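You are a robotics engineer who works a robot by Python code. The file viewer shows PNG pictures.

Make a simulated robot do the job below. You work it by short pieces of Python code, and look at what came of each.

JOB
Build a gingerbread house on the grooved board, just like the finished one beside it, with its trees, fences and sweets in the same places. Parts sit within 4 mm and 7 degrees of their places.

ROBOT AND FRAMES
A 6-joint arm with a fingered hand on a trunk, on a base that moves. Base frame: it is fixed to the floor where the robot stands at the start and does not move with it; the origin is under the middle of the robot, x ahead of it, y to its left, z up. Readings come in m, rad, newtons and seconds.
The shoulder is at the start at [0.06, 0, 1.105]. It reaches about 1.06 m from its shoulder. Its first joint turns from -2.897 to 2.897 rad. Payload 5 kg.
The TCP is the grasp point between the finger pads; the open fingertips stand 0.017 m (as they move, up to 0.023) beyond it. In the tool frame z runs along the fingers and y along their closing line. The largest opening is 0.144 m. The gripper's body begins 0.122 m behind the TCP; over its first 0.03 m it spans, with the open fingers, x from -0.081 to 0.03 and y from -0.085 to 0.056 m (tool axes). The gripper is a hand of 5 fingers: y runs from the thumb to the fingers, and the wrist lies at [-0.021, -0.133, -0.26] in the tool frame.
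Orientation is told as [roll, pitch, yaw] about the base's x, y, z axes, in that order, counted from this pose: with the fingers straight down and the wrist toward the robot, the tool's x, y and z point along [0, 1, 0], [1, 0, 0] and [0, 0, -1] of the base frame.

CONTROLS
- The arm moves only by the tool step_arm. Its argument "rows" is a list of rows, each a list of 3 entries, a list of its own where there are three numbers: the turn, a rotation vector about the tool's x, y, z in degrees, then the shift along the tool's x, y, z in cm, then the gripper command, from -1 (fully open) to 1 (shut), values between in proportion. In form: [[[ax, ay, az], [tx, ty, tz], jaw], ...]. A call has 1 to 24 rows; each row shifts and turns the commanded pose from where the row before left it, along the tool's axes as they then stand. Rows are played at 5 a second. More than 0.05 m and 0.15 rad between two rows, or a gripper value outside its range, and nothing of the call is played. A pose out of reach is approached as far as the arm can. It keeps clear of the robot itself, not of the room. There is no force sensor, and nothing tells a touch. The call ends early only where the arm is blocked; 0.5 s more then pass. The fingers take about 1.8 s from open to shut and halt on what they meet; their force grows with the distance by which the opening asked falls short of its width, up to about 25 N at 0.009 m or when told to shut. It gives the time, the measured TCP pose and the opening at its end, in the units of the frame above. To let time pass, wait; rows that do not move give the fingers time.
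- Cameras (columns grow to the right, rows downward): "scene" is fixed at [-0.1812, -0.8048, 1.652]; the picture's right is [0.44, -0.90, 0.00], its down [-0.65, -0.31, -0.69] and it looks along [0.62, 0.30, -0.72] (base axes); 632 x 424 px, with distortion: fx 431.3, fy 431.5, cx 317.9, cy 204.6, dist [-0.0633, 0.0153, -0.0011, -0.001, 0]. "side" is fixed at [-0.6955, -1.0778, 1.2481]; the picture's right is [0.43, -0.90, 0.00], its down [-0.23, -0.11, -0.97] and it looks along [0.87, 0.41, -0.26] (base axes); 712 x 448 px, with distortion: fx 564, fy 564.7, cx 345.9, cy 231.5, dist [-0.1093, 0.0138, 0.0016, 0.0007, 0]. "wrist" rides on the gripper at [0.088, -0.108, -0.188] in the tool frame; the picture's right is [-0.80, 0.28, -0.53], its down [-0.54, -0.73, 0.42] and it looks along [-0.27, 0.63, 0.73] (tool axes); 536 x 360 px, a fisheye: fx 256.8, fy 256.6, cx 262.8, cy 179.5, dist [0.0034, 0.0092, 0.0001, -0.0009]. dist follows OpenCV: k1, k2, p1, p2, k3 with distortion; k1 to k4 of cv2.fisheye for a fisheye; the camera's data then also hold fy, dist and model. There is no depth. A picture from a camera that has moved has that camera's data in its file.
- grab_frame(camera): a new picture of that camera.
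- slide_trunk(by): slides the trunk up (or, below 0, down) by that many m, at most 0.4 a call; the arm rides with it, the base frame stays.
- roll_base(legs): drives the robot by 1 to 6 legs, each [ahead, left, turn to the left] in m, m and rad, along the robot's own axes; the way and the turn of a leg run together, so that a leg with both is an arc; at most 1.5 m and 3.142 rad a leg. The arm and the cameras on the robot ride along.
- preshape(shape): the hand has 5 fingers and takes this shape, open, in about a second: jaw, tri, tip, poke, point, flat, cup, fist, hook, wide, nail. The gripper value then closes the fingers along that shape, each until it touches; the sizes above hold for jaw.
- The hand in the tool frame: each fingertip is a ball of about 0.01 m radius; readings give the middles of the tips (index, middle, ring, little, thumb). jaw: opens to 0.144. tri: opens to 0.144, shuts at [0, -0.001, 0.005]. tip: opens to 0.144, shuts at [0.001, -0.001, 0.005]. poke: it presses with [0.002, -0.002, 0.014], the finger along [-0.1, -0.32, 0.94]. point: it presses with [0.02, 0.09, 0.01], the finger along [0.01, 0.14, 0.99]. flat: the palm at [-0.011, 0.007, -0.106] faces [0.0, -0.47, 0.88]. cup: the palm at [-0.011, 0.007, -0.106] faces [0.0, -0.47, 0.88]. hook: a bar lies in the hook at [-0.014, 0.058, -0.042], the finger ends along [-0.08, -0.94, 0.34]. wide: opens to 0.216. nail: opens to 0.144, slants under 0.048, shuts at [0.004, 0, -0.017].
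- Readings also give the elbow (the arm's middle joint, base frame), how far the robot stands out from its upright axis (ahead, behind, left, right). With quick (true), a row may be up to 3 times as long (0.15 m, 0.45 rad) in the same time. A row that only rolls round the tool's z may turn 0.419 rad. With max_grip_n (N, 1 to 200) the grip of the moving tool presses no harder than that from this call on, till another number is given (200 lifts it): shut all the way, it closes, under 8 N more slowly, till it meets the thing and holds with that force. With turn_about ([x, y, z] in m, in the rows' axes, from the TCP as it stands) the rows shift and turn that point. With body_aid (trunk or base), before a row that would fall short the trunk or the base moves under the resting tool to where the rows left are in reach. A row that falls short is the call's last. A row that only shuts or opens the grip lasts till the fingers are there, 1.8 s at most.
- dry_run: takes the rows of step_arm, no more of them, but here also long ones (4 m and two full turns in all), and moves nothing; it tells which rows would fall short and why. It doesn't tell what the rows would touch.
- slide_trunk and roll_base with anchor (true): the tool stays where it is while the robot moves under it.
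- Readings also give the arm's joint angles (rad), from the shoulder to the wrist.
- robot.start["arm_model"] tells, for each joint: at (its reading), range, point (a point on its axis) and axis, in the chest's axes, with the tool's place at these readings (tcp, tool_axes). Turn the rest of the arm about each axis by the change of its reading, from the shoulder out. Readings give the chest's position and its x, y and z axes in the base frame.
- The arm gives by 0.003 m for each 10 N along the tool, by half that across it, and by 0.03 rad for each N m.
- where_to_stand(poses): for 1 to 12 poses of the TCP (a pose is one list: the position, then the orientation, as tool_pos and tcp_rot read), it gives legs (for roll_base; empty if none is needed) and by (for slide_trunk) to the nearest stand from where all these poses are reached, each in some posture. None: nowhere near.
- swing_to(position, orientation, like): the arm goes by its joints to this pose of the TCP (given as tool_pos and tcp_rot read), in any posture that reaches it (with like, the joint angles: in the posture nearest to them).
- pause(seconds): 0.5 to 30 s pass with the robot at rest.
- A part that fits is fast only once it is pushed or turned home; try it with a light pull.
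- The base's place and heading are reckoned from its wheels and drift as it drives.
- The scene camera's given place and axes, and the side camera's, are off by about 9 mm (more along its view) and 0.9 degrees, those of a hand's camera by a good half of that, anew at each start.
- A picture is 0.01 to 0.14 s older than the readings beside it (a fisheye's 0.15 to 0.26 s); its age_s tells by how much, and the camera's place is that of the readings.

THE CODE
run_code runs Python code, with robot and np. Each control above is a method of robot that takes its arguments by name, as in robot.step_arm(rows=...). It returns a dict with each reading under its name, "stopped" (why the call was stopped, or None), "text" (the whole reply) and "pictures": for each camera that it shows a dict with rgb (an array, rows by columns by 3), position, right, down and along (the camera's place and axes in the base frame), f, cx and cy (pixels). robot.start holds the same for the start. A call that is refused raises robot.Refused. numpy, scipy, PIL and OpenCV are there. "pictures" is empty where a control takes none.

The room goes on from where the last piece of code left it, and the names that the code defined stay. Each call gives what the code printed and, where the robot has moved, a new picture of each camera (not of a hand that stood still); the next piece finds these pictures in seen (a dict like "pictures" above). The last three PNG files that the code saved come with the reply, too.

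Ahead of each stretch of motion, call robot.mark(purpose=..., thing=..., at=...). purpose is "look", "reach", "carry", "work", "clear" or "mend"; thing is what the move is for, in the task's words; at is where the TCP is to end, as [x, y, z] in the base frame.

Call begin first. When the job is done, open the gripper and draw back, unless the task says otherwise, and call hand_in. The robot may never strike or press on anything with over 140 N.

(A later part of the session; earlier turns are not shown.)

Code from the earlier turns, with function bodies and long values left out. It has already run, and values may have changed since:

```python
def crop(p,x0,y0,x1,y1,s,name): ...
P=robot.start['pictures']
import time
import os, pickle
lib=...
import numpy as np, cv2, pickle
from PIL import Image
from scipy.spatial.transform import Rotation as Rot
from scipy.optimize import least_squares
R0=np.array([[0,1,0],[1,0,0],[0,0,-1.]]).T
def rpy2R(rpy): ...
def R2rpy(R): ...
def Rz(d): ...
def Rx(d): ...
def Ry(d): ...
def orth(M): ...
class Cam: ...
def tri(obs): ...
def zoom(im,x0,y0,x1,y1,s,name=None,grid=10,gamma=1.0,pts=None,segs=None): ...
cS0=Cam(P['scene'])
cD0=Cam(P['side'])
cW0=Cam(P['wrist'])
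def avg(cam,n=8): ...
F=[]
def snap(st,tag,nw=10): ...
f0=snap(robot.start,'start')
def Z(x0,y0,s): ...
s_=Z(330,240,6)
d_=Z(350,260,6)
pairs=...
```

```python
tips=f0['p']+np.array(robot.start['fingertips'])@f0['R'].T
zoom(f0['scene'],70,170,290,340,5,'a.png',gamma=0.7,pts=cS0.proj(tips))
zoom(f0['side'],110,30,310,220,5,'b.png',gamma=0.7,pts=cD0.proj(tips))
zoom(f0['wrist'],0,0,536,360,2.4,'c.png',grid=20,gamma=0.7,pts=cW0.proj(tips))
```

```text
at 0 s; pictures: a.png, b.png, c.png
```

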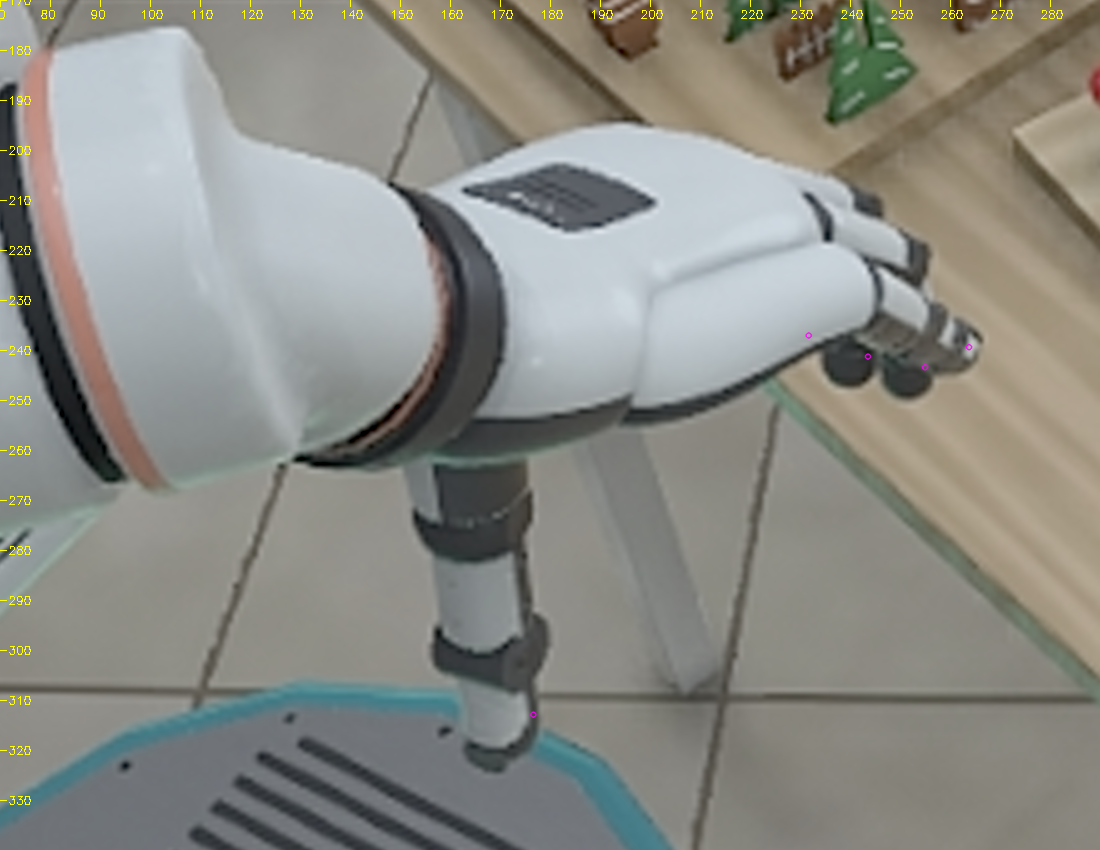

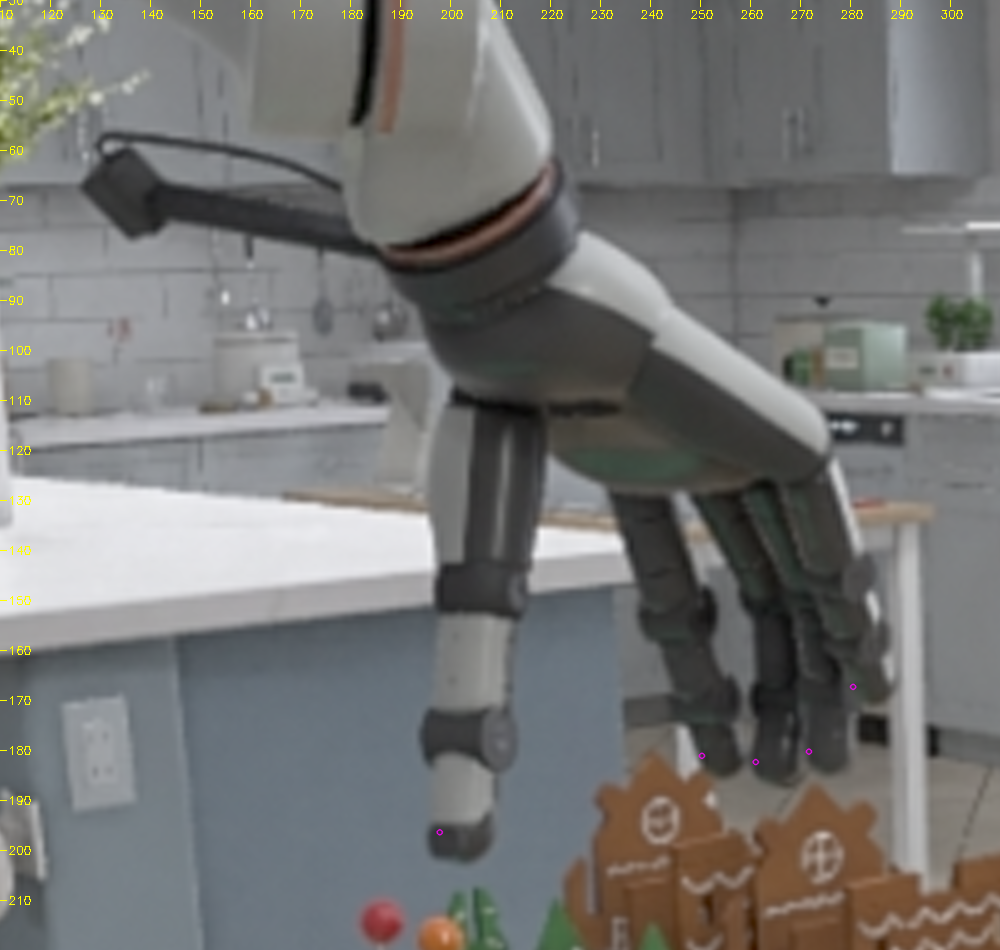

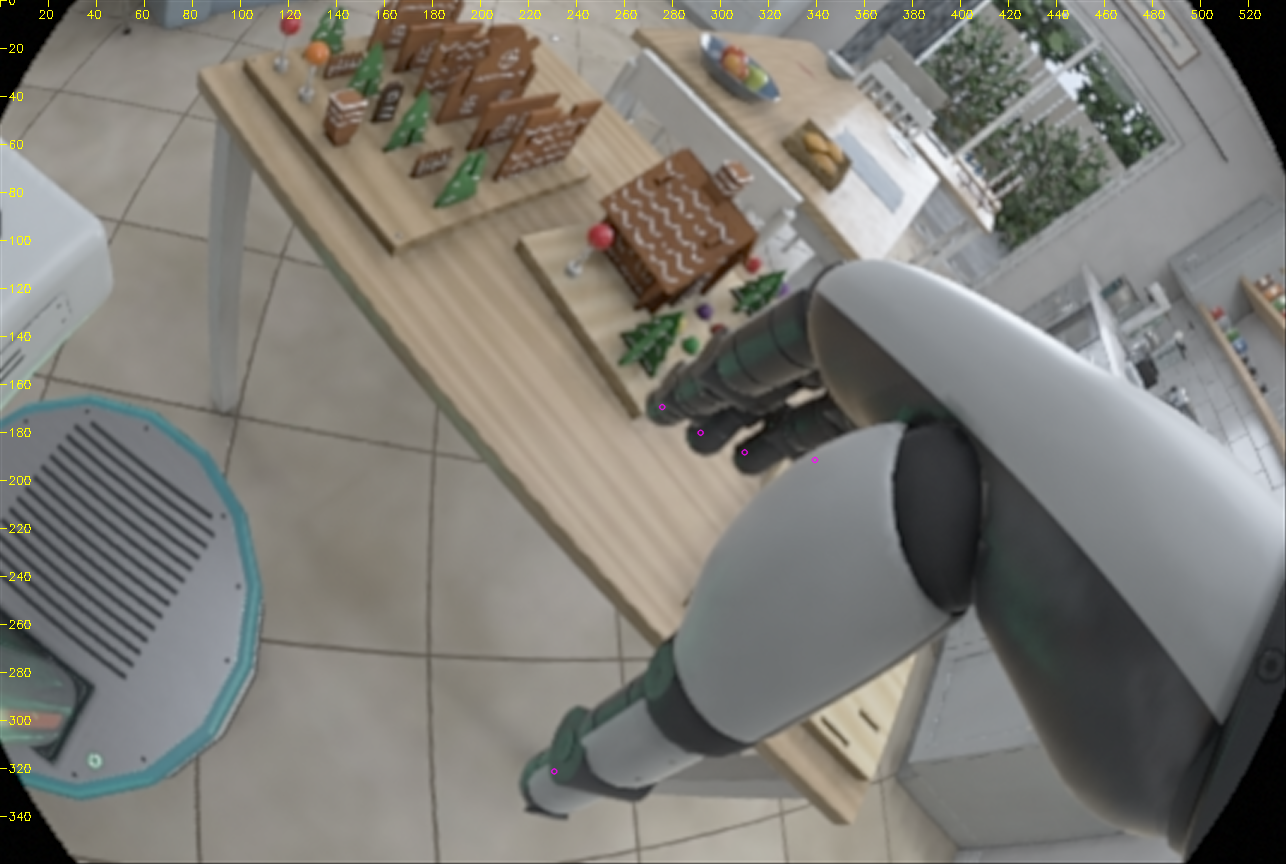

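```python
sa=Z(130,75,7); da=Z(150,170,7); wa=Z(75,0,7); sb=Z(265,125,7); db=Z(280,175,7); wb=Z(205,50,7)
OB={k:{'S':a,'D':b} for k,(a,b) in pairs.items()}
def add(k,S=None,D=None,W=None):
    OB[k]={n:v for n,v in zip('SDW',(S,D,W)) if v is not None}
add('lolR',sa(241,445),da(254,310),wa(322,70)); add('lolO',sa(327,514),da(337,335),wa(401,153))
add('rFL',sa(171,561),da(158,455),wa(186,175)); add('rFR',None,da(618,628),wa(620,718))
add('tabFL',sa(57,621),da(26,512),wa(52,203))
add('T2tip',sa(483,430),da(497,276),wa(581,121)); add('T3tip',sa(622,537),da(632,312),wa(719,261))
add('roof2TR',sa(1148,370),da(1156,210),wa(1230,295)); add('roof2BL',sa(925,709),da(918,511),wa(921,526))
add('roof2TL',sa(901,513),da(912,264),wa(1026,326))
add('G1tip',sa(604,99),da(634,69)); add('G2tip',None,da(861,116))
add('G1win',sa(623,189),da(644,168)); add('G2win',sa(858,343),da(871,219),wa(958,171))
add('G2BL',sa(750,594),None,wa(752,361)); add('G1BL',sa(529,430),None,wa(552,148))
add('W2BL',sa(845,646),None,wa(843,437)); add('W1BL',sa(615,472),None,wa(628,211))
add('W2TR',sa(1060,382),None,wa(1107,274));add('W2TL',sa(832,516),da(835,320),wa(905,305))
add('T4BL',sa(742,838),da(727,565),wa(741,604)); add('T3BL',sa(599,723),da(588,520),wa(592,441))
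add('chim',sa(441,619),da(440,385),wa(490,284))
add('mlolR',sb(195,433),db(228,387),wb(317,338)); add('mBL',sb(53,498),db(80,533),wb(78,345)); add('mFL',sb(404,881),db(438,697),wb(432,856))
add('mFR',sb(1039,517),db(1087,533)); add('mTL',sb(403,557),db(430,382),wb(558,559)); add('mTR',sb(897,302),db(920,286),wb(857,438))
add('gRed',sb(975,303),db(1026,456),wb(760,423)); add('gPur',sb(1101,356),db(1156,475)); add('gGrn',sb(1030,672),db(1087,613)); add('gYel',sb(1123,925),db(1186,718))
add('mchim',sb(502,100),db(527,62),wb(718,152)); add('mEaveBL',sb(214,332),db(247,343),wb(315,238)); add('mEaveFR',sb(770,343),db(803,350))
add('mRidgeF',sb(607,272),db(632,172),wb(772,332)); add('mRidgeB',sb(383,91),db(416,122),wb(562,82))
add('mPur',sb(683,535),db(724,528),wb(618,556))
sh=Z(70,170,5); dh=Z(110,30,5)
known={'th':(tips[4],{'S':sh(497,738),'D':dh(461,833)}),'mid':(tips[1],{'S':sh(849,363),'D':dh(777,757)}),'ring':(tips[2],{'S':sh(907,377),'D':dh(825,748)}),'idx':(tips[0],{'D':dh(713,750)})}
names=[k for k in OB if len(OB[k])>1]
C0={'S':cS0,'D':cD0,'W':cW0}
X0=np.array([tri([(C0[c],uv) for c,uv in OB[k].items()])[0] for k in names])
lev=['bFL','bBL','bBR','h1','h2','h3','h4','mBL','mFL','mFR']
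def res(x):
    cs={c:C0[c].adj(x[6*i:6*i+6]) for i,c in enumerate('SDW')}; X=x[18:].reshape(-1,3); r=[]
    for k,Xk in zip(names,X):
        for c,uv in OB[k].items(): r+=list((cs[c].proj(Xk)-uv)/0.4)
    for k,(Xk,o) in known.items():
        for c,uv in o.items(): r+=list((cs[c].proj(Xk)-uv)/1.0)
    for i,(sp,sr) in enumerate([(0.006,0.009),(0.006,0.009),(0.003,0.005)]):
        r+=list(x[6*i:6*i+3]/sp)+list(x[6*i+3:6*i+6]/sr)
    z=np.array([X[names.index(k),2] for k in lev]); r+=list((z-z.mean())/0.0003)
    return np.array(r)
o=least_squares(res,np.r_[np.zeros(18),X0.ravel()],loss='soft_l1',x_scale=0.01)
print(o.x[:18].reshape(3,6),np.sqrt(np.mean(o.fun**2)))
cS,cD,cW=[C0[c].adj(o.x[6*i:6*i+6]) for i,c in enumerate('SDW')]
PT=dict(zip(names,o.x[18:].reshape(-1,3)))
for k in names: print(k,PT[k],np.round([np.linalg.norm({'S':cS,'D':cD,'W':cW}[c].proj(PT[k])-uv) for c,uv in OB[k].items()],1))
```

```text
[[ 0.0031  0.0004  0.0172  0.002   0.0016  0.0036]
 [-0.0042  0.0008 -0.0035 -0.0013 -0.0024  0.006 ]
 [ 0.0011 -0.0028  0.0051  0.0031 -0.0054 -0.0007]] 0.5867404963973168
bFL [ 0.2547 -0.6502  0.8168] [0.1 0.3]
bBL [ 0.4756 -0.7229  0.8169] [0.2 0.4]
bBR [ 0.379  -1.0096  0.8169] [0.1 0.1]
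sockL [ 0.4068 -0.7329  0.8305] [0. 0.]
sockR [ 0.331  -0.9621  0.83  ] [0.1 0.1]
h1 [ 0.2825 -0.7868  0.8169] [0.  0.1]
h2 [ 0.2542 -0.7775  0.8169] [0. 0.]
h3 [ 0.2638 -0.8444  0.8169] [0.1 0.1]
h4 [ 0.2347 -0.8348  0.8169] [0.1 0.1]
bFLb [ 0.2551 -0.6514  0.798 ] [0.2 0.2]
lolR [0.5377 0.0315 0.8785] [0.2 0.1 0.3]
lolO [ 0.517  -0.0303  0.8785] [0.2 0.2 0.3]
rFL [0.518  0.074  0.8158] [0.3 0.1 0.4]
rFR [ 0.4094 -0.2417  0.8126] [0.5 0.5]
tabFL [0.4832 0.1168 0.7948] [0.3 0.4 0.1]
T2tip [ 0.5728 -0.0699  0.8948] [0.2 0.1 0.2]
T3tip [ 0.5403 -0.1611  0.8952] [0.1 0.1 0.1]
roof2TR [ 0.6994 -0.3099  0.9172] [0.3 0.4 0.3]
roof2BL [ 0.5763 -0.2686  0.8172] [0.1 0.3 0.6]
roof2TL [ 0.5802 -0.2664  0.9158] [0.5 0.2 1.1]
G1tip [ 0.727  -0.0322  0.9539] [0.2 0.2]
G1win [ 0.7277 -0.0335  0.9089] [0. 0.]
G2win [ 0.6736 -0.1882  0.9084] [0.1 0.1 0.3]
G2BL [ 0.603  -0.1673  0.8205] [0. 0.]
G1BL [ 0.6533 -0.0178  0.8233] [0. 0.]
W2BL [ 0.5923 -0.2206  0.821 ] [0.2 0.2]
W1BL [ 0.6472 -0.0681  0.8205] [0.1 0.1]
W2TR [ 0.7151 -0.2581  0.8839] [0.1 0.1]
W2TL [ 0.6005 -0.2168  0.8835] [0.7 0.1 0.6]
T4BL [ 0.4813 -0.2426  0.8174] [0.1 0.2 0.2]
T3BL [ 0.5141 -0.1521  0.815 ] [0.1 0.4 0.3]
chim [ 0.4912 -0.1023  0.87  ] [0.5 0.2 0.4]
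mlolR [ 0.5158 -0.4023  0.8828] [0.2 0.4 0.5]
mBL [ 0.5191 -0.3347  0.8169] [0.3 0.1 0.5]
mFL [ 0.4085 -0.537   0.8168] [0.7 0.3 0.5]
mFR [ 0.6743 -0.6804  0.8169] [0.3 0.3]
mTL [ 0.4685 -0.5071  0.9063] [1.  0.1 0.7]
mTR [ 0.6662 -0.6145  0.9071] [0.2 0.1 0.3]
gRed [ 0.7914 -0.6192  0.8096] [0.1 0.1 0.1]
gPur [ 0.7816 -0.6762  0.8107] [0. 0.]
gGrn [ 0.603  -0.701   0.8095] [0.1 0.1]
gYel [ 0.5026 -0.7647  0.8117] [0.1 0.1]
mchim [ 0.6132 -0.4771  0.9906] [0.2 0.1 0.1]
mEaveBL [ 0.5665 -0.3825  0.884 ] [0.2 0.2 0.2]
mEaveFR [ 0.6539 -0.5725  0.8811] [0.1 0.1]
mRidgeF [ 0.5792 -0.5333  0.9605] [0.5 0.3 1.1]
mRidgeB [ 0.637  -0.4197  0.9602] [0.2 0.3 0.6]
mPur [ 0.6    -0.5627  0.8246] [0.3 0.1 0.2]
at 0 s; pictures: none, as the robot has not moved
```

```python
def rect(im,cam,O,ex,ey,xr,yr,s=4,name=None,gamma=0.8,grid=10,segs=None):
    # plane picture; xr,yr in mm; s px per mm; y up
    xs=np.arange(xr[0],xr[1],1/s); ys=np.arange(yr[1],yr[0],-1/s)
    X=np.array(O)+xs[None,:,None]*np.array(ex)*1e-3+ys[:,None,None]*np.array(ey)*1e-3
    uv=cam.proj(X).astype(np.float32)
    c=cv2.remap(im.astype(np.float32),uv[...,0],uv[...,1],cv2.INTER_CUBIC)
    c=(255*np.clip(c/255,0,1)**gamma).astype(np.uint8).copy()
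    if grid:
        for x in range(int(-(-xr[0]//grid)*grid),int(xr[1]),grid):
            a=int((x-xr[0])*s); cv2.line(c,(a,0),(a,6),(255,255,0),1); cv2.putText(c,str(x),(a-10,18),0,0.35,(255,255,0),1)
            for y in range(int(-(-yr[0]//grid)*grid),int(yr[1]),grid): cv2.circle(c,(a,int((yr[1]-y)*s)),1,(255,255,0),-1)
        for y in range(int(-(-yr[0]//grid)*grid),int(yr[1]),grid):
            a=int((yr[1]-y)*s); cv2.line(c,(0,a),(6,a),(255,255,0),1); cv2.putText(c,str(y),(8,a+4),0,0.35,(255,255,0),1)
    if segs is not None:
        T=lambda p:(int(round((p[0]-xr[0])*s*16)),int(round((yr[1]-p[1])*s*16)))
        for g in segs:
            for p,q in zip(g[:-1],g[1:]): cv2.line(c,T(p),T(q),(0,255,255),1,cv2.LINE_AA,4)
    if name: Image.fromarray(c).save(name)
    return c
ez=np.array([0,0,1.])
yawB=-18.45; U=Rz(yawB)[:,0]; V=Rz(yawB)[:,1]
OBd=(PT['bFL']+PT['bBR'])/2; print(OBd)
rect(f0['scene'],cS,OBd,-V,U,(-165,165),(-125,125),4,'a.png')
Ur=Rz(-19)[:,0]; Vr=Rz(-19)[:,1]
for k in ['lolR','lolO','rFL','rFR','T2tip','T3tip','roof2TR','roof2BL','roof2TL','G1tip','G1win','G2win','G2BL','G1BL','W2BL','W1BL','W2TR','W2TL','T4BL','T3BL','chim']:
    print(k,np.round(1000*np.array([(PT[k]-PT['rFR'])@Ur,(PT[k]-PT['rFR'])@Vr,PT[k][2]-0.817]),1))
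def both(O,xr,yr,s,name,ex=Ur):
    Image.fromarray(np.hstack([rect(f0[n],c,O,ex,ez,xr,yr,s) for n,c in (('scene',cS),('side',cD))])).save(name)
O=PT['G1win'].copy();O[2]=0.817; both(O,(-85,85),(-10,150),4,'b.png')
O=(PT['roof2TR']+PT['roof2BL'])/2;O[2]=0.817; both(O,(-85,85),(-10,120),4,'c.png')
```

```text
[ 0.3168 -0.8299  0.8169]
lolR [ 32.3 300.1  61.5]
lolO [ 32.8 234.9  61.5]
rFL [ -0.1 333.9  -1.2]
rFR [ 0.   0.  -4.4]
T2tip [ 98.5 215.6  77.8]
T3tip [ 97.5 118.9  78.2]
roof2TR [296.3  30.  100.2]
roof2BL [166.5  28.9   0.2]
roof2TL [169.6  32.2  98.8]
G1tip [232.1 301.5 136.9]
G1win [233.2 300.5  91.9]
G2win [232.3 136.6  91.4]
G2BL [158.8 133.4   3.5]
G1BL [157.7 291.2   6.3]
W2BL [166.1  79.5   4. ]
W1BL [168.3 241.5   3.5]
W2TR [294.4  84.1  66.9]
W2TL [172.5  85.8  66.5]
T4BL [68.2 22.6  0.4]
T3BL [ 69.8 118.8  -2. ]
chim [ 32.  158.4  53. ]
at 0 s; pictures: a.png, b.png, c.png
```

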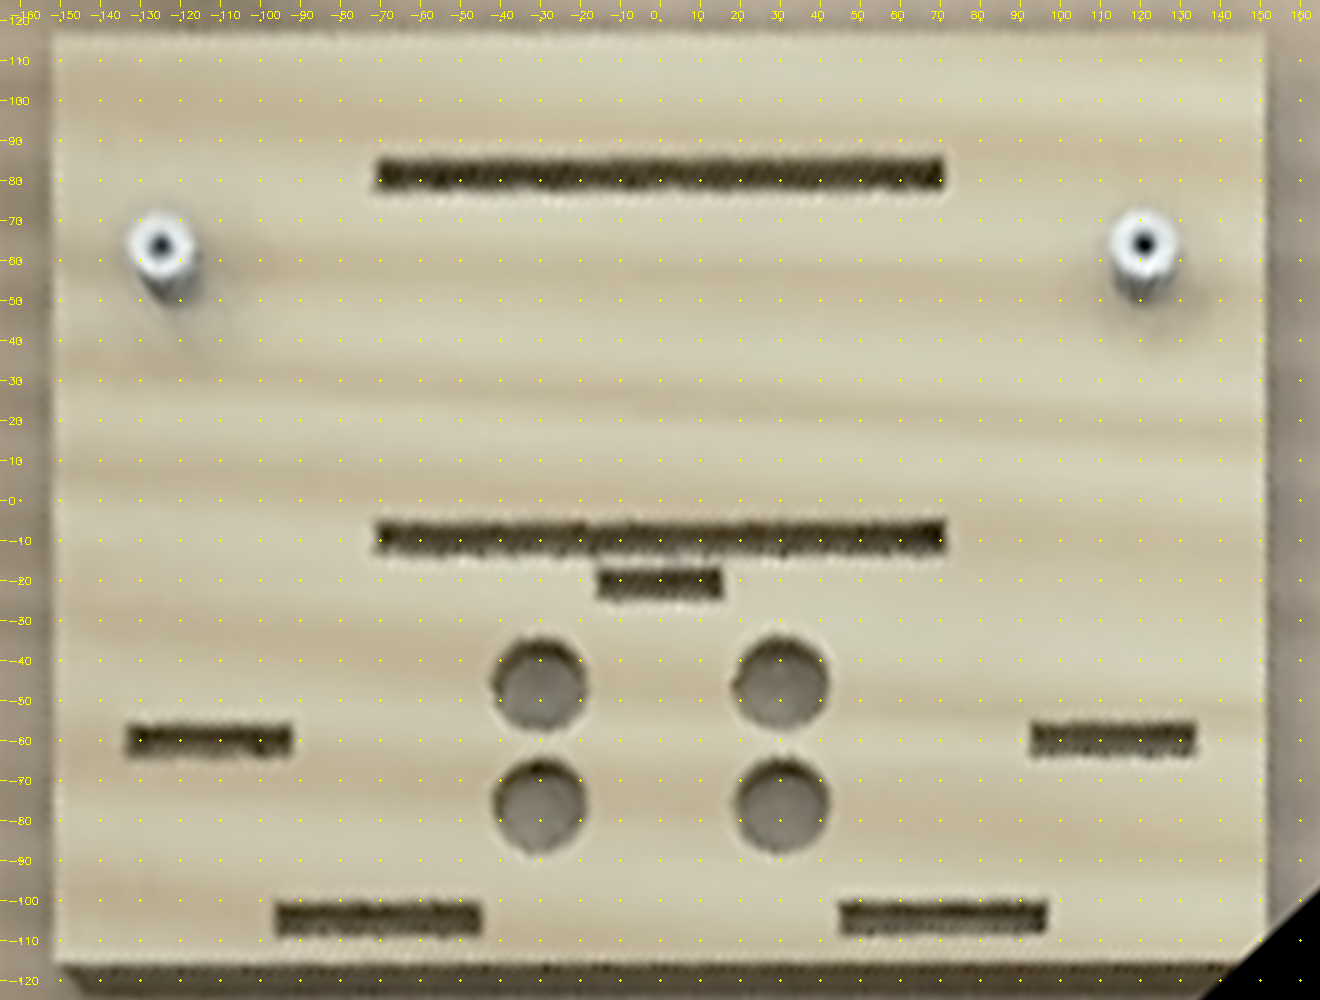

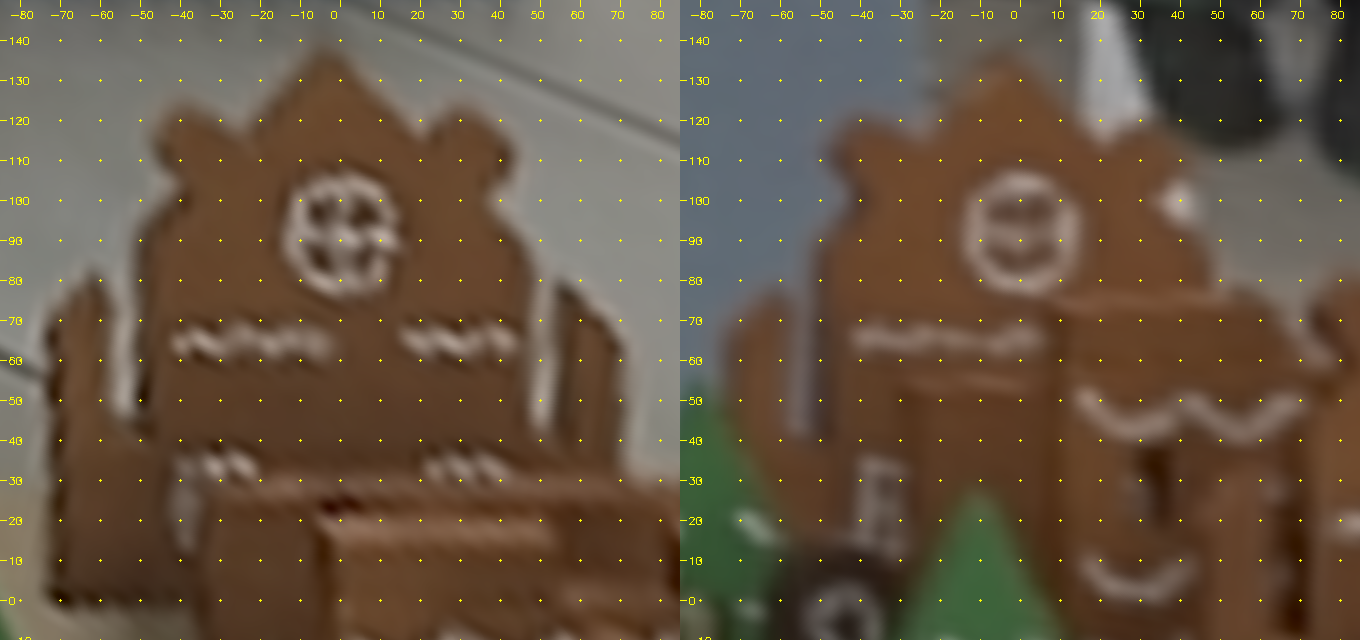

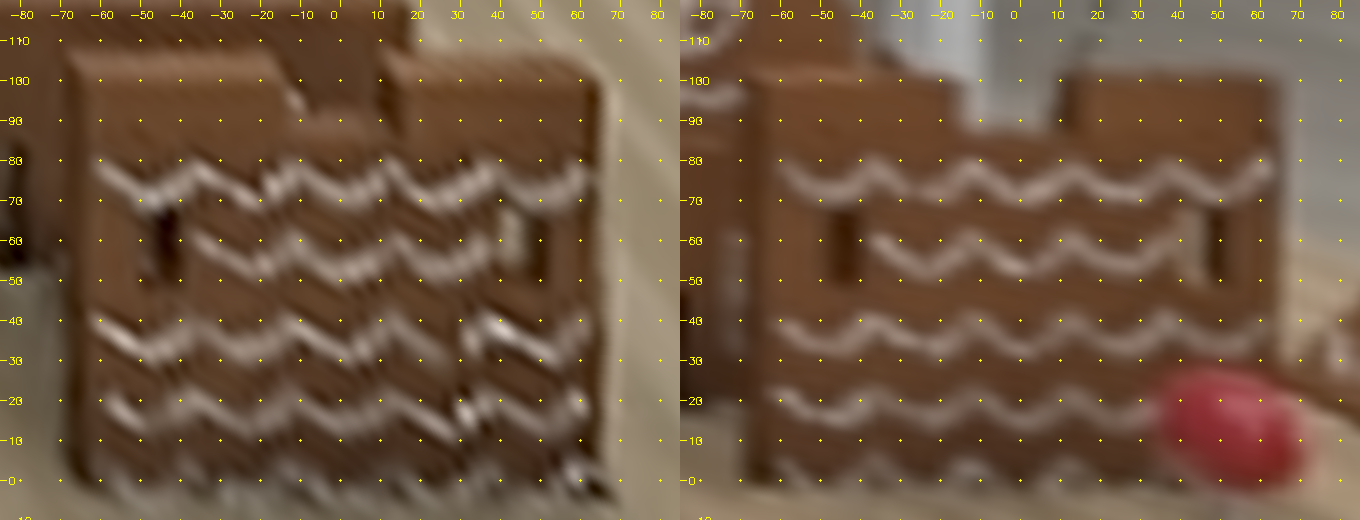

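```python
AM=robot.start['arm_model']
q0=np.array(AM['at']); QR=np.array(AM['range']); AP=np.array(AM['point']); AX=np.array(AM['axis']); act=[0,1,3,4,5,6]
AX[act]/=np.linalg.norm(AX[act],axis=1,keepdims=True)
TC=np.array(AM['tcp']); TA=orth(np.array(AM['tool_axes']).T)
def fk(q,full=False):
    R=np.eye(3);t=np.zeros(3);ps=[];ax=[]
    for i in act:
        ps.append(R@AP[i]+t);ax.append(R@AX[i])
        Ri=Rot.from_rotvec(AX[i]*(q[i]-q0[i])).as_matrix()
        t=t+R@(AP[i]-Ri@AP[i]);R=R@Ri
    p=R@TC+t
    if full: return p,R@TA,np.array(ps),np.array(ax)
    return p,R@TA
def ik(p,R,q,it=40):
    q=np.array(q,float)
    for k in range(it):
        pc,Rc,ps,ax=fk(q,True)
        e=np.r_[p-pc,0.3*Rot.from_matrix(R@Rc.T).as_rotvec()]
        J=np.vstack([np.cross(ax,pc-ps).T,0.3*ax.T])
        if np.linalg.norm(e)<1e-5: break
        dq=J.T@np.linalg.solve(J@J.T+1e-5*np.eye(6),e); m=np.abs(dq).max()
        if m>0.3: dq*=0.3/m
        q[act]=np.clip(q[act]+dq,QR[act,0],QR[act,1])
    return q,np.linalg.norm(e),np.linalg.svd(J,compute_uv=False)[-1]
def interp(p0,Ra,p1,Rb,n):
    w=Rot.from_matrix(Rb@Ra.T).as_rotvec()
    return [(p0+(p1-p0)*t,Rot.from_rotvec(w*t).as_matrix()@Ra) for t in np.arange(1,n+1)/n]
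def track(poses,chest,Rc,q):
    out=[]
    pp,Rp=fk(q); pp=chest+Rc@pp; Rp=Rc@Rp
    for nm,p,R in poses:
        worst=1;me=0;mj=0
        for a,b in interp(pp,Rp,p,R,8):
            qn,e,s=ik(Rc.T@(a-chest),Rc.T@b,q,15); mj=max(mj,np.abs(qn-q).max()); q=qn; worst=min(worst,s);me=max(me,e)
        out.append((nm,q.copy(),me,worst,s)); pp,Rp=p,R
    return out
def RK(u,v,z): return np.r_[PT['rFR'][:2],0.817]+(u*Ur+v*Vr+z*ez)*1e-3
def BD(x,y,z): return OBd+(-x*V+y*U+z*ez)*1e-3
def HR(psi,yaw0=-18.5): return Rz(yaw0+psi)@R0
def tiltU(d): return Rot.from_rotvec(U*np.radians(d)).as_matrix()
mid=lambda psi:('mid',np.array([0.5,-0.45,1.1]),HR(psi))
seq=[('m0',np.array([0.35,-0.5,1.1]),HR(0)),mid(45),('G1',RK(232,300,120),HR(90)),('T1',RK(98,311,40),HR(90)),('R2',RK(232,30,80),HR(90)),mid(45),('Gb',BD(0,81,120),HR(0)),('fenceR',BD(71,-104,15),HR(0)),('fenceL',BD(-71,-104,15),HR(0)),('lolR',BD(120,57,65),HR(0)),
 ('WR-90',BD(53,36,60),HR(-90)),('TR-90',BD(113,-60,70),HR(-90)),('roofL-90',BD(-10,36,135),tiltU(45)@HR(-90)),('x',BD(0,36,135),HR(-90)),('roofR-90',BD(10,36,135),tiltU(-45)@HR(-90)),('x',BD(0,36,135),HR(-90)),('x',BD(0,36,135),HR(0)),('WR+90',BD(53,36,60),HR(90)),('roofL+90',BD(-10,36,135),tiltU(45)@HR(90)),('x',BD(0,36,135),HR(90)),('roofR+90',BD(10,36,135),tiltU(-45)@HR(90)),mid(45),('gum',PT['gPur'],HR(0))]
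for (du,dv,hd,dz) in [(0.05,-0.5,-18.5,0),(0.05,-0.6,-18.5,0)]:
    b=du*U+dv*V; print('base',b)
    for nm,q,e,w,s in track(seq,b+[0,0,1.1043+dz],Rz(hd),q0): print('%9s'%nm,np.round(q[act],2),'err %.4f smin %.3f %.3f'%(e,w,s))
```

```text
base [-0.1108 -0.4901 -0.    ]
       m0 [-0.44 -0.5   2.34 -0.61  0.85  0.43] err 0.0040 smin 0.053 0.072
      mid [-0.28  0.01  1.89  0.25  0.83 -1.  ] err 0.0000 smin 0.066 0.090
       G1 [-0.74  1.28  0.33  0.13  1.28 -1.26] err 0.0673 smin 0.014 0.019
       T1 [-0.89  1.85  0.03 -0.48  2.38 -1.32] err 0.6515 smin 0.007 0.015
       R2 [-0.43  2.06  0.03 -1.93  2.86 -3.  ] err 0.6868 smin 0.008 0.008
      mid [-0.4   0.62  0.49 -1.67  2.65 -2.21] err 0.5573 smin 0.008 0.008
       Gb [ 0.48  0.23  2.07  0.74  0.44 -1.32] err 0.0000 smin 0.049 0.049
   fenceR [ 0.91  0.26  2.4   1.32  0.58 -2.41] err 0.0000 smin 0.048 0.060
   fenceL [ 0.57  0.04  2.57  1.88  0.42 -2.59] err 0.0941 smin 0.041 0.041
     lolR [ 0.72  0.44  1.93  0.9   0.55 -1.74] err 0.0246 smin 0.042 0.060
    WR-90 [ 0.23  0.4   2.   -1.18  0.96  1.78] err 0.0000 smin 0.009 0.101
    TR-90 [ 0.42  0.23  2.23 -1.26  0.79  1.79] err 0.0000 smin 0.086 0.086
 roofL-90 [ 0.52  0.39  1.74 -0.22  1.27  0.63] err 0.0000 smin 0.089 0.115
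        x [ 0.12  0.25  1.99 -1.11  1.16  1.63] err 0.0000 smin 0.114 0.116
 roofR-90 [-0.17  0.6   2.01 -1.94  1.86  2.02] err 0.0000 smin 0.118 0.129
        x [ 0.12  0.25  1.99 -1.11  1.16  1.63] err 0.0000 smin 0.116 0.116
        x [ 0.53  0.11  2.18  0.74  0.48 -1.38] err 0.0000 smin 0.026 0.053
    WR+90 [ 0.63  0.76  1.41 -0.    1.7  -2.92] err 0.0000 smin 0.072 0.099
 roofL+90 [ 0.72  1.05  1.11 -0.27  2.84 -3.  ] err 0.1921 smin 0.041 0.041
        x [ 0.56  0.58  1.51 -0.    1.75 -2.85] err 0.1418 smin 0.064 0.105
 roofR+90 [ 0.21  0.35  1.81 -0.47  1.13 -1.99] err 0.0000 smin 0.107 0.118
      mid [-0.28  0.01  1.89  0.25  0.83 -1.  ] err 0.0000 smin 0.090 0.090
      gum [-0.12  1.11  0.94 -0.3   0.52  0.11] err 0.0000 smin 0.054 0.064
base [-0.1425 -0.585  -0.    ]
       m0 [-0.72 -0.32  2.21 -0.83  0.96  0.77] err 0.0363 smin 0.046 0.091
      mid [-0.48  0.11  1.78  0.11  0.76 -0.69] err 0.0000 smin 0.073 0.085
       G1 [-0.82  1.24  0.41  0.11  1.16 -1.1 ] err 0.1335 smin 0.010 0.010
       T1 [-0.96  1.33  0.41  0.15  1.03 -1.03] err 0.1259 smin 0.010 0.011
       R2 [-0.53  1.97  0.03 -0.37  2.48 -1.87] err 0.6692 smin 0.010 0.018
      mid [-0.42  1.29  0.03 -1.94  2.86 -2.83] err 0.6795 smin 0.008 0.008
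       Gb [ 0.27  0.14  2.18  0.64  0.28 -0.98] err 0.6040 smin 0.010 0.032
   fenceR [ 0.7   0.11  2.57  1.7   0.47 -2.55] err 0.0353 smin 0.029 0.047
   fenceL [ 0.17 -0.16  2.57  2.53  0.23 -2.8 ] err 0.2035 smin 0.023 0.023
     lolR [ 0.55  0.31  2.13  1.09  0.4  -1.72] err 0.1283 smin 0.028 0.043
    WR-90 [ 0.02  0.38  2.04 -1.15  1.08  1.87] err 0.0000 smin 0.003 0.111
    TR-90 [ 0.18  0.16  2.32 -1.22  0.93  1.9 ] err 0.0000 smin 0.101 0.101
 roofL-90 [ 0.34  0.29  1.89 -0.17  1.19  0.81] err 0.0000 smin 0.102 0.121
        x [-0.1   0.25  2.   -1.1   1.3   1.72] err 0.0000 smin 0.119 0.121
 roofR-90 [-0.37  0.64  1.92 -1.86  2.02  1.93] err 0.0000 smin 0.120 0.120
        x [-0.1   0.25  2.   -1.1   1.3   1.72] err 0.0000 smin 0.121 0.121
        x [ 0.3   0.    2.3   0.63  0.32 -1.01] err 0.0000 smin 0.024 0.035
    WR+90 [ 0.49  0.62  1.64  0.15  1.52 -2.8 ] err 0.0000 smin 0.053 0.112
 roofL+90 [ 0.61  0.89  1.44  0.1   2.42 -3.  ] err 0.1179 smin 0.092 0.092
        x [ 0.41  0.46  1.69  0.14  1.59 -2.7 ] err 0.0886 smin 0.100 0.117
 roofR+90 [ 0.02  0.32  1.85 -0.48  1.15 -1.8 ] err 0.0000 smin 0.117 0.121
      mid [-0.48  0.11  1.78  0.11  0.76 -0.69] err 0.0000 smin 0.085 0.085
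      gum [-0.25  1.19  0.79 -0.46  0.64  0.29] err 0.0000 smin 0.055 0.055
at 0 s; pictures: none, as the robot has not moved
```

```python
rng=np.random.default_rng(0)
def ikbest(p,R):
    az=-np.arctan2(p[1],p[0]-0.06); best=None
    for q5,q7 in [(0,0),(0,-1.5),(-1,1.5),(0.8,-1.5),(0,-2.7)]:
        q,e,s=ik(p,R,[az,0.4,0,1.7,q5,1.0,q7],25)
        if e<1e-4 and q[5]>0: return q,s
    return None,0
keys=[('G1',RK(232,300,115),HR(90)),('G1up',RK(232,300,260),HR(90)),('T1',RK(98,311,45),HR(90)),('R2',RK(232,30,80),HR(90)),('T4',RK(98,23,45),HR(90)),('Gb',BD(0,81,120),HR(0)),('Gf',BD(0,-9,120),HR(0)),('fR',BD(71,-104,15),HR(0)),('fL',BD(-71,-104,15),HR(0)),('tL',BD(-113,-60,45),HR(0)),
 ('WR-',BD(53,36,60),HR(-90)),('TR-',BD(113,-60,70),HR(-90)),('TL-',BD(-113,-60,70),HR(-90)),('TR+',BD(113,-60,70),HR(90)),('WR+',BD(53,36,60),HR(90)),('rL-',BD(-10,36,135),tiltU(45)@HR(-90)),('rR-',BD(10,36,135),tiltU(-45)@HR(-90)),('rL+',BD(-10,36,135),tiltU(45)@HR(90)),('rR+',BD(10,36,135),tiltU(-45)@HR(90)),('gum',PT['gPur'],HR(0))]
print('            ',' '.join('%4s'%k[0] for k in keys))
t0=time.time()
for dz in (0,-0.12):
  for du in (0.0,0.06,0.12):
    for dv in (-0.15,-0.22,-0.3,-0.37):
        b=du*U+dv*V+[0,0,1.1043+dz]; Rc=Rz(-18.5)
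        print('%5.2f %4.2f %5.2f'%(dz,du,dv),' '.join('%4d'%(1000*ikbest(Rc.T@(p-b),Rc.T@R)[1]) for n,p,R in keys))
print(time.time()-t0)
```

```text
G1 G1up   T1   R2   T4   Gb   Gf   fR   fL   tL  WR-  TR-  TL-  TR+  WR+  rL-  rR-  rL+  rR+  gum
 0.00 0.00 -0.15   76   59   94   91  117   63   84   80   83   79   72   73   79    0    0    0  114    0   54    0
 0.00 0.00 -0.22   64   36   88   92  114   81   90   88   74   68   80   73   85    0    0   19  121    0   76    0
 0.00 0.00 -0.30   31    0   82   89  107   81   84   82   62   55   86   75   94    0    0   69  125    0   91    0
 0.00 0.00 -0.37    0    0   74   84  100   72   73   72   52   44   91   78  104    0    0   87  126    0   99   23
 0.00 0.06 -0.15   94   86   88  107  123   79   92   86   88   84   75   68   70    0    0    0  119    0   77   42
 0.00 0.06 -0.22   86   75   82  106  116   88   95   93   80   74   77   65   77    0    0   60  126    0   92   58
 0.00 0.06 -0.30   72   53   78  103  105   82   87   87   68   61   81   66   88   31    0   87  132    0  104   63
 0.00 0.06 -0.37   47    0   76   98   96   72   77   78   59   50   86   70   99    0    0  101  134    0  111   62
 0.00 0.12 -0.15  102  102   81  117  126   88   98   91   95   90   69   59   60    0    0   45  120    0   92   59
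 0.00 0.12 -0.22   95   94   74  115  114   93  100   98   87   81   69   55   68    0    0   79  127    0  103   51
 0.00 0.12 -0.30   86   80   70  110  100   85   93   94   76   69   73   56   80   55    0   99  135    0  113   43
 0.00 0.12 -0.37   74   59   69  103   89   74   83   86   66    0   78   60   93   84    0  111  140    0  117   39
-0.12 0.00 -0.15   64    0  105   85  120   44   77   79  100   98   69   76   98    0    0    0  109    0   19    0
-0.12 0.00 -0.22   45    0   97   86  120   76   94   96   94   91   84   87  105    0    0    0  117    0   59    0
-0.12 0.00 -0.30    0    0   87   83  116   91  102  100   83   78   93   93  114    0    0   48  123    0   79    0
-0.12 0.00 -0.37    0    0   73   77  111   94   98   93   71   66  100   98  121    0    0   73  125    0   89    6
-0.12 0.06 -0.15   89   62  107  104  129   69   88   87  106  104   82   83   93    0    0    0  113    0   61   37
-0.12 0.06 -0.22   78   41  100  104  128   89  102  102  101   97   90   86  101    0    0   33  122    0   81   57
-0.12 0.06 -0.30   58    0   93  102  123   99  108  106   91   84   97   88  112    0    0   73  129    0   95   68
-0.12 0.06 -0.37    0    0   85   97  115   96  101  101   79   71  103   93  123   56    0   90  132    0  104   73
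-0.12 0.12 -0.15  103   87  103  117  134   83   96   93  112  111   86   82   85    0    0    0  112    0   79   72
-0.12 0.12 -0.22   95   75   96  117  133   98  109  107  110  105   89   80   93    0    0   62  122    0   94   74
-0.12 0.12 -0.30   82   52   90  114  124  105  114  113  100   92   94   80  105    0    0   88  132    0  106   70
-0.12 0.12 -0.37   64    0   87  109  112   99  107  109   88   78  100   85  115   70    0  103  136    0  114   67
9.822950839996338
at 0 s; pictures: none, as the robot has not moved
```

```python
zoom(f0['scene'],0,200,240,424,3,'a.png',grid=20,gamma=0.7)
zoom(f0['side'],0,150,240,448,3,'b.png',grid=20,gamma=0.7)
for uv in [(130,262),(128,285),(23,300)]:
    print([cD.onplane(np.array(uv,float),[0,y,0],[0,1,0]) for y in (-0.15,0.15)])
print([cW.onz(np.array([46.,110]),z) for z in (0.75,0.8,0.85)])
print('table edge u',U@PT['tabFL'])
```

```text
[array([ 0.1407, -0.15  ,  0.8739]), array([0.4134, 0.15  , 0.7525])]
[array([ 0.1276, -0.15  ,  0.8247]), array([0.396 , 0.15  , 0.6875])]
[array([-0.123, -0.15 ,  0.879]), array([0.0642, 0.15  , 0.7594])]
[array([ 0.2453, -0.0104,  0.75  ]), array([ 0.2215, -0.0465,  0.8   ]), array([ 0.1978, -0.0826,  0.85  ])]
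table edge u 0.42140252529603567
at 0 s; pictures: a.png, b.png
```

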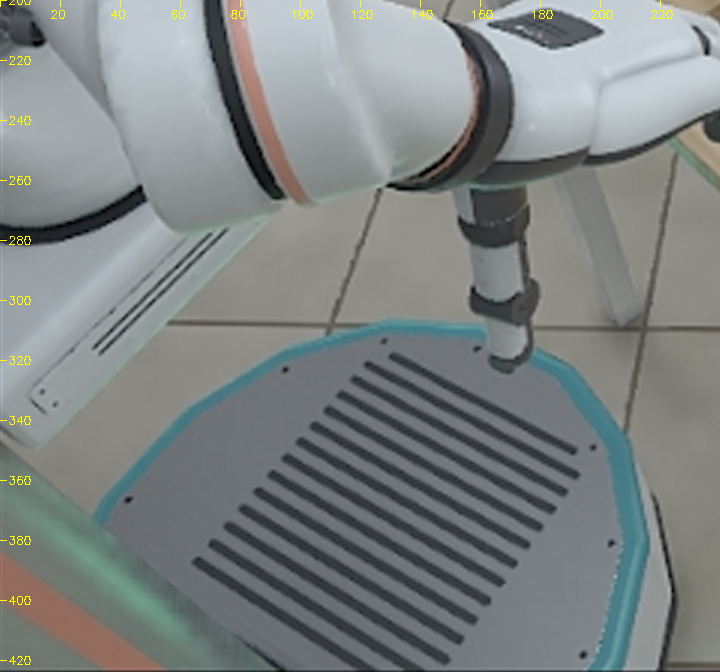

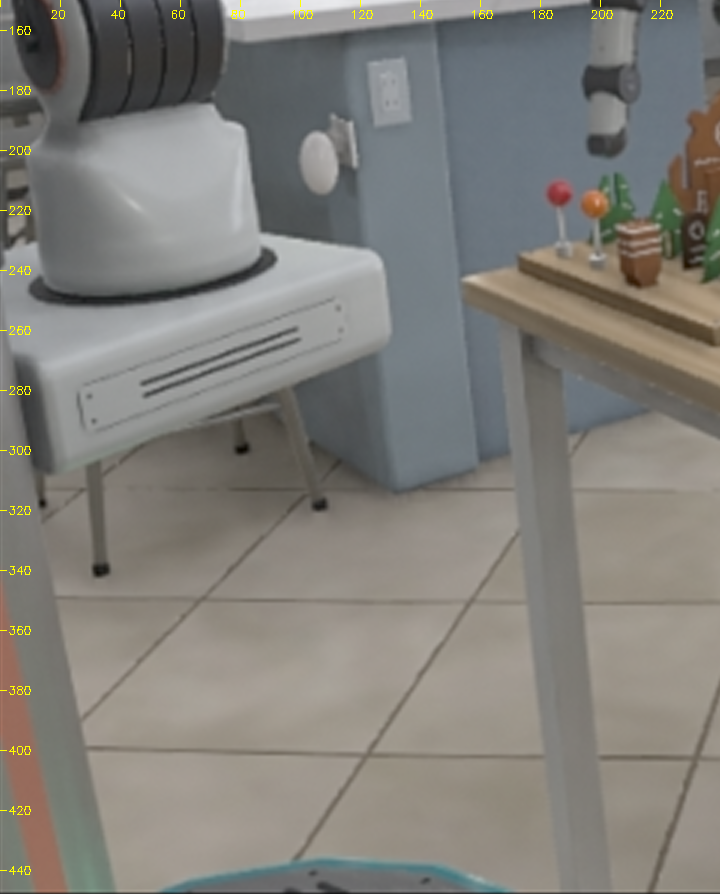

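```python
robot.mark(purpose='reach',thing='gingerbread parts (stand between rack and board)',at=[0.112,-0.78,1.07])
st=robot.roll_base(legs=[[0.005,-0.315,0]])
print(st['text'])
f1=snap(st,'rolled')
print(f1['R'].T@(f1['cw'].C-f1['p']), Rot.from_matrix((f0['R'].T@f0['cw'].R).T@(f1['R'].T@f1['cw'].R)).as_rotvec())
zoom(f1['wrist'],0,0,536,360,2.4,'a.png',grid=20,gamma=0.8)
```

```text
t: 2.4
tool_pos: [0.1144, -0.7731, 1.0701]
tcp_rot: [0.002, 0.0, 0.003]
width: 0.1437
shape: jaw
fingertips: [[0.0081, 0.0807, 0.0046], [-0.0153, 0.0825, 0.0056], [-0.0386, 0.0837, 0.0001], [-0.0608, 0.0806, -0.0262], [-0.0001, -0.0832, 0.0038]]
joint angles: [1.745, 0.164, 0.0, 1.787, 0.157, 1.641, -2.429]
elbow: [0.0463, -0.4021, 1.4491]
trunk travel left (down, up): [-0.514, 0.076]
robot x, y, heading: [0.0061, -0.3136, 0.006]
stands out: [0.319, 0.319, 0.319, 0.553]
chest position: [0.004, -0.3119, 1.105]
chest axes: [[1.0, 0.0037, 0.0005], [-0.0037, 1.0, 0.001], [-0.0005, -0.001, 1.0]]
[ 0.0869 -0.1084 -0.1892] [ 0.0018 -0.0024  0.0021]
at 2 s; pictures: scene, wrist, side, a.png
```

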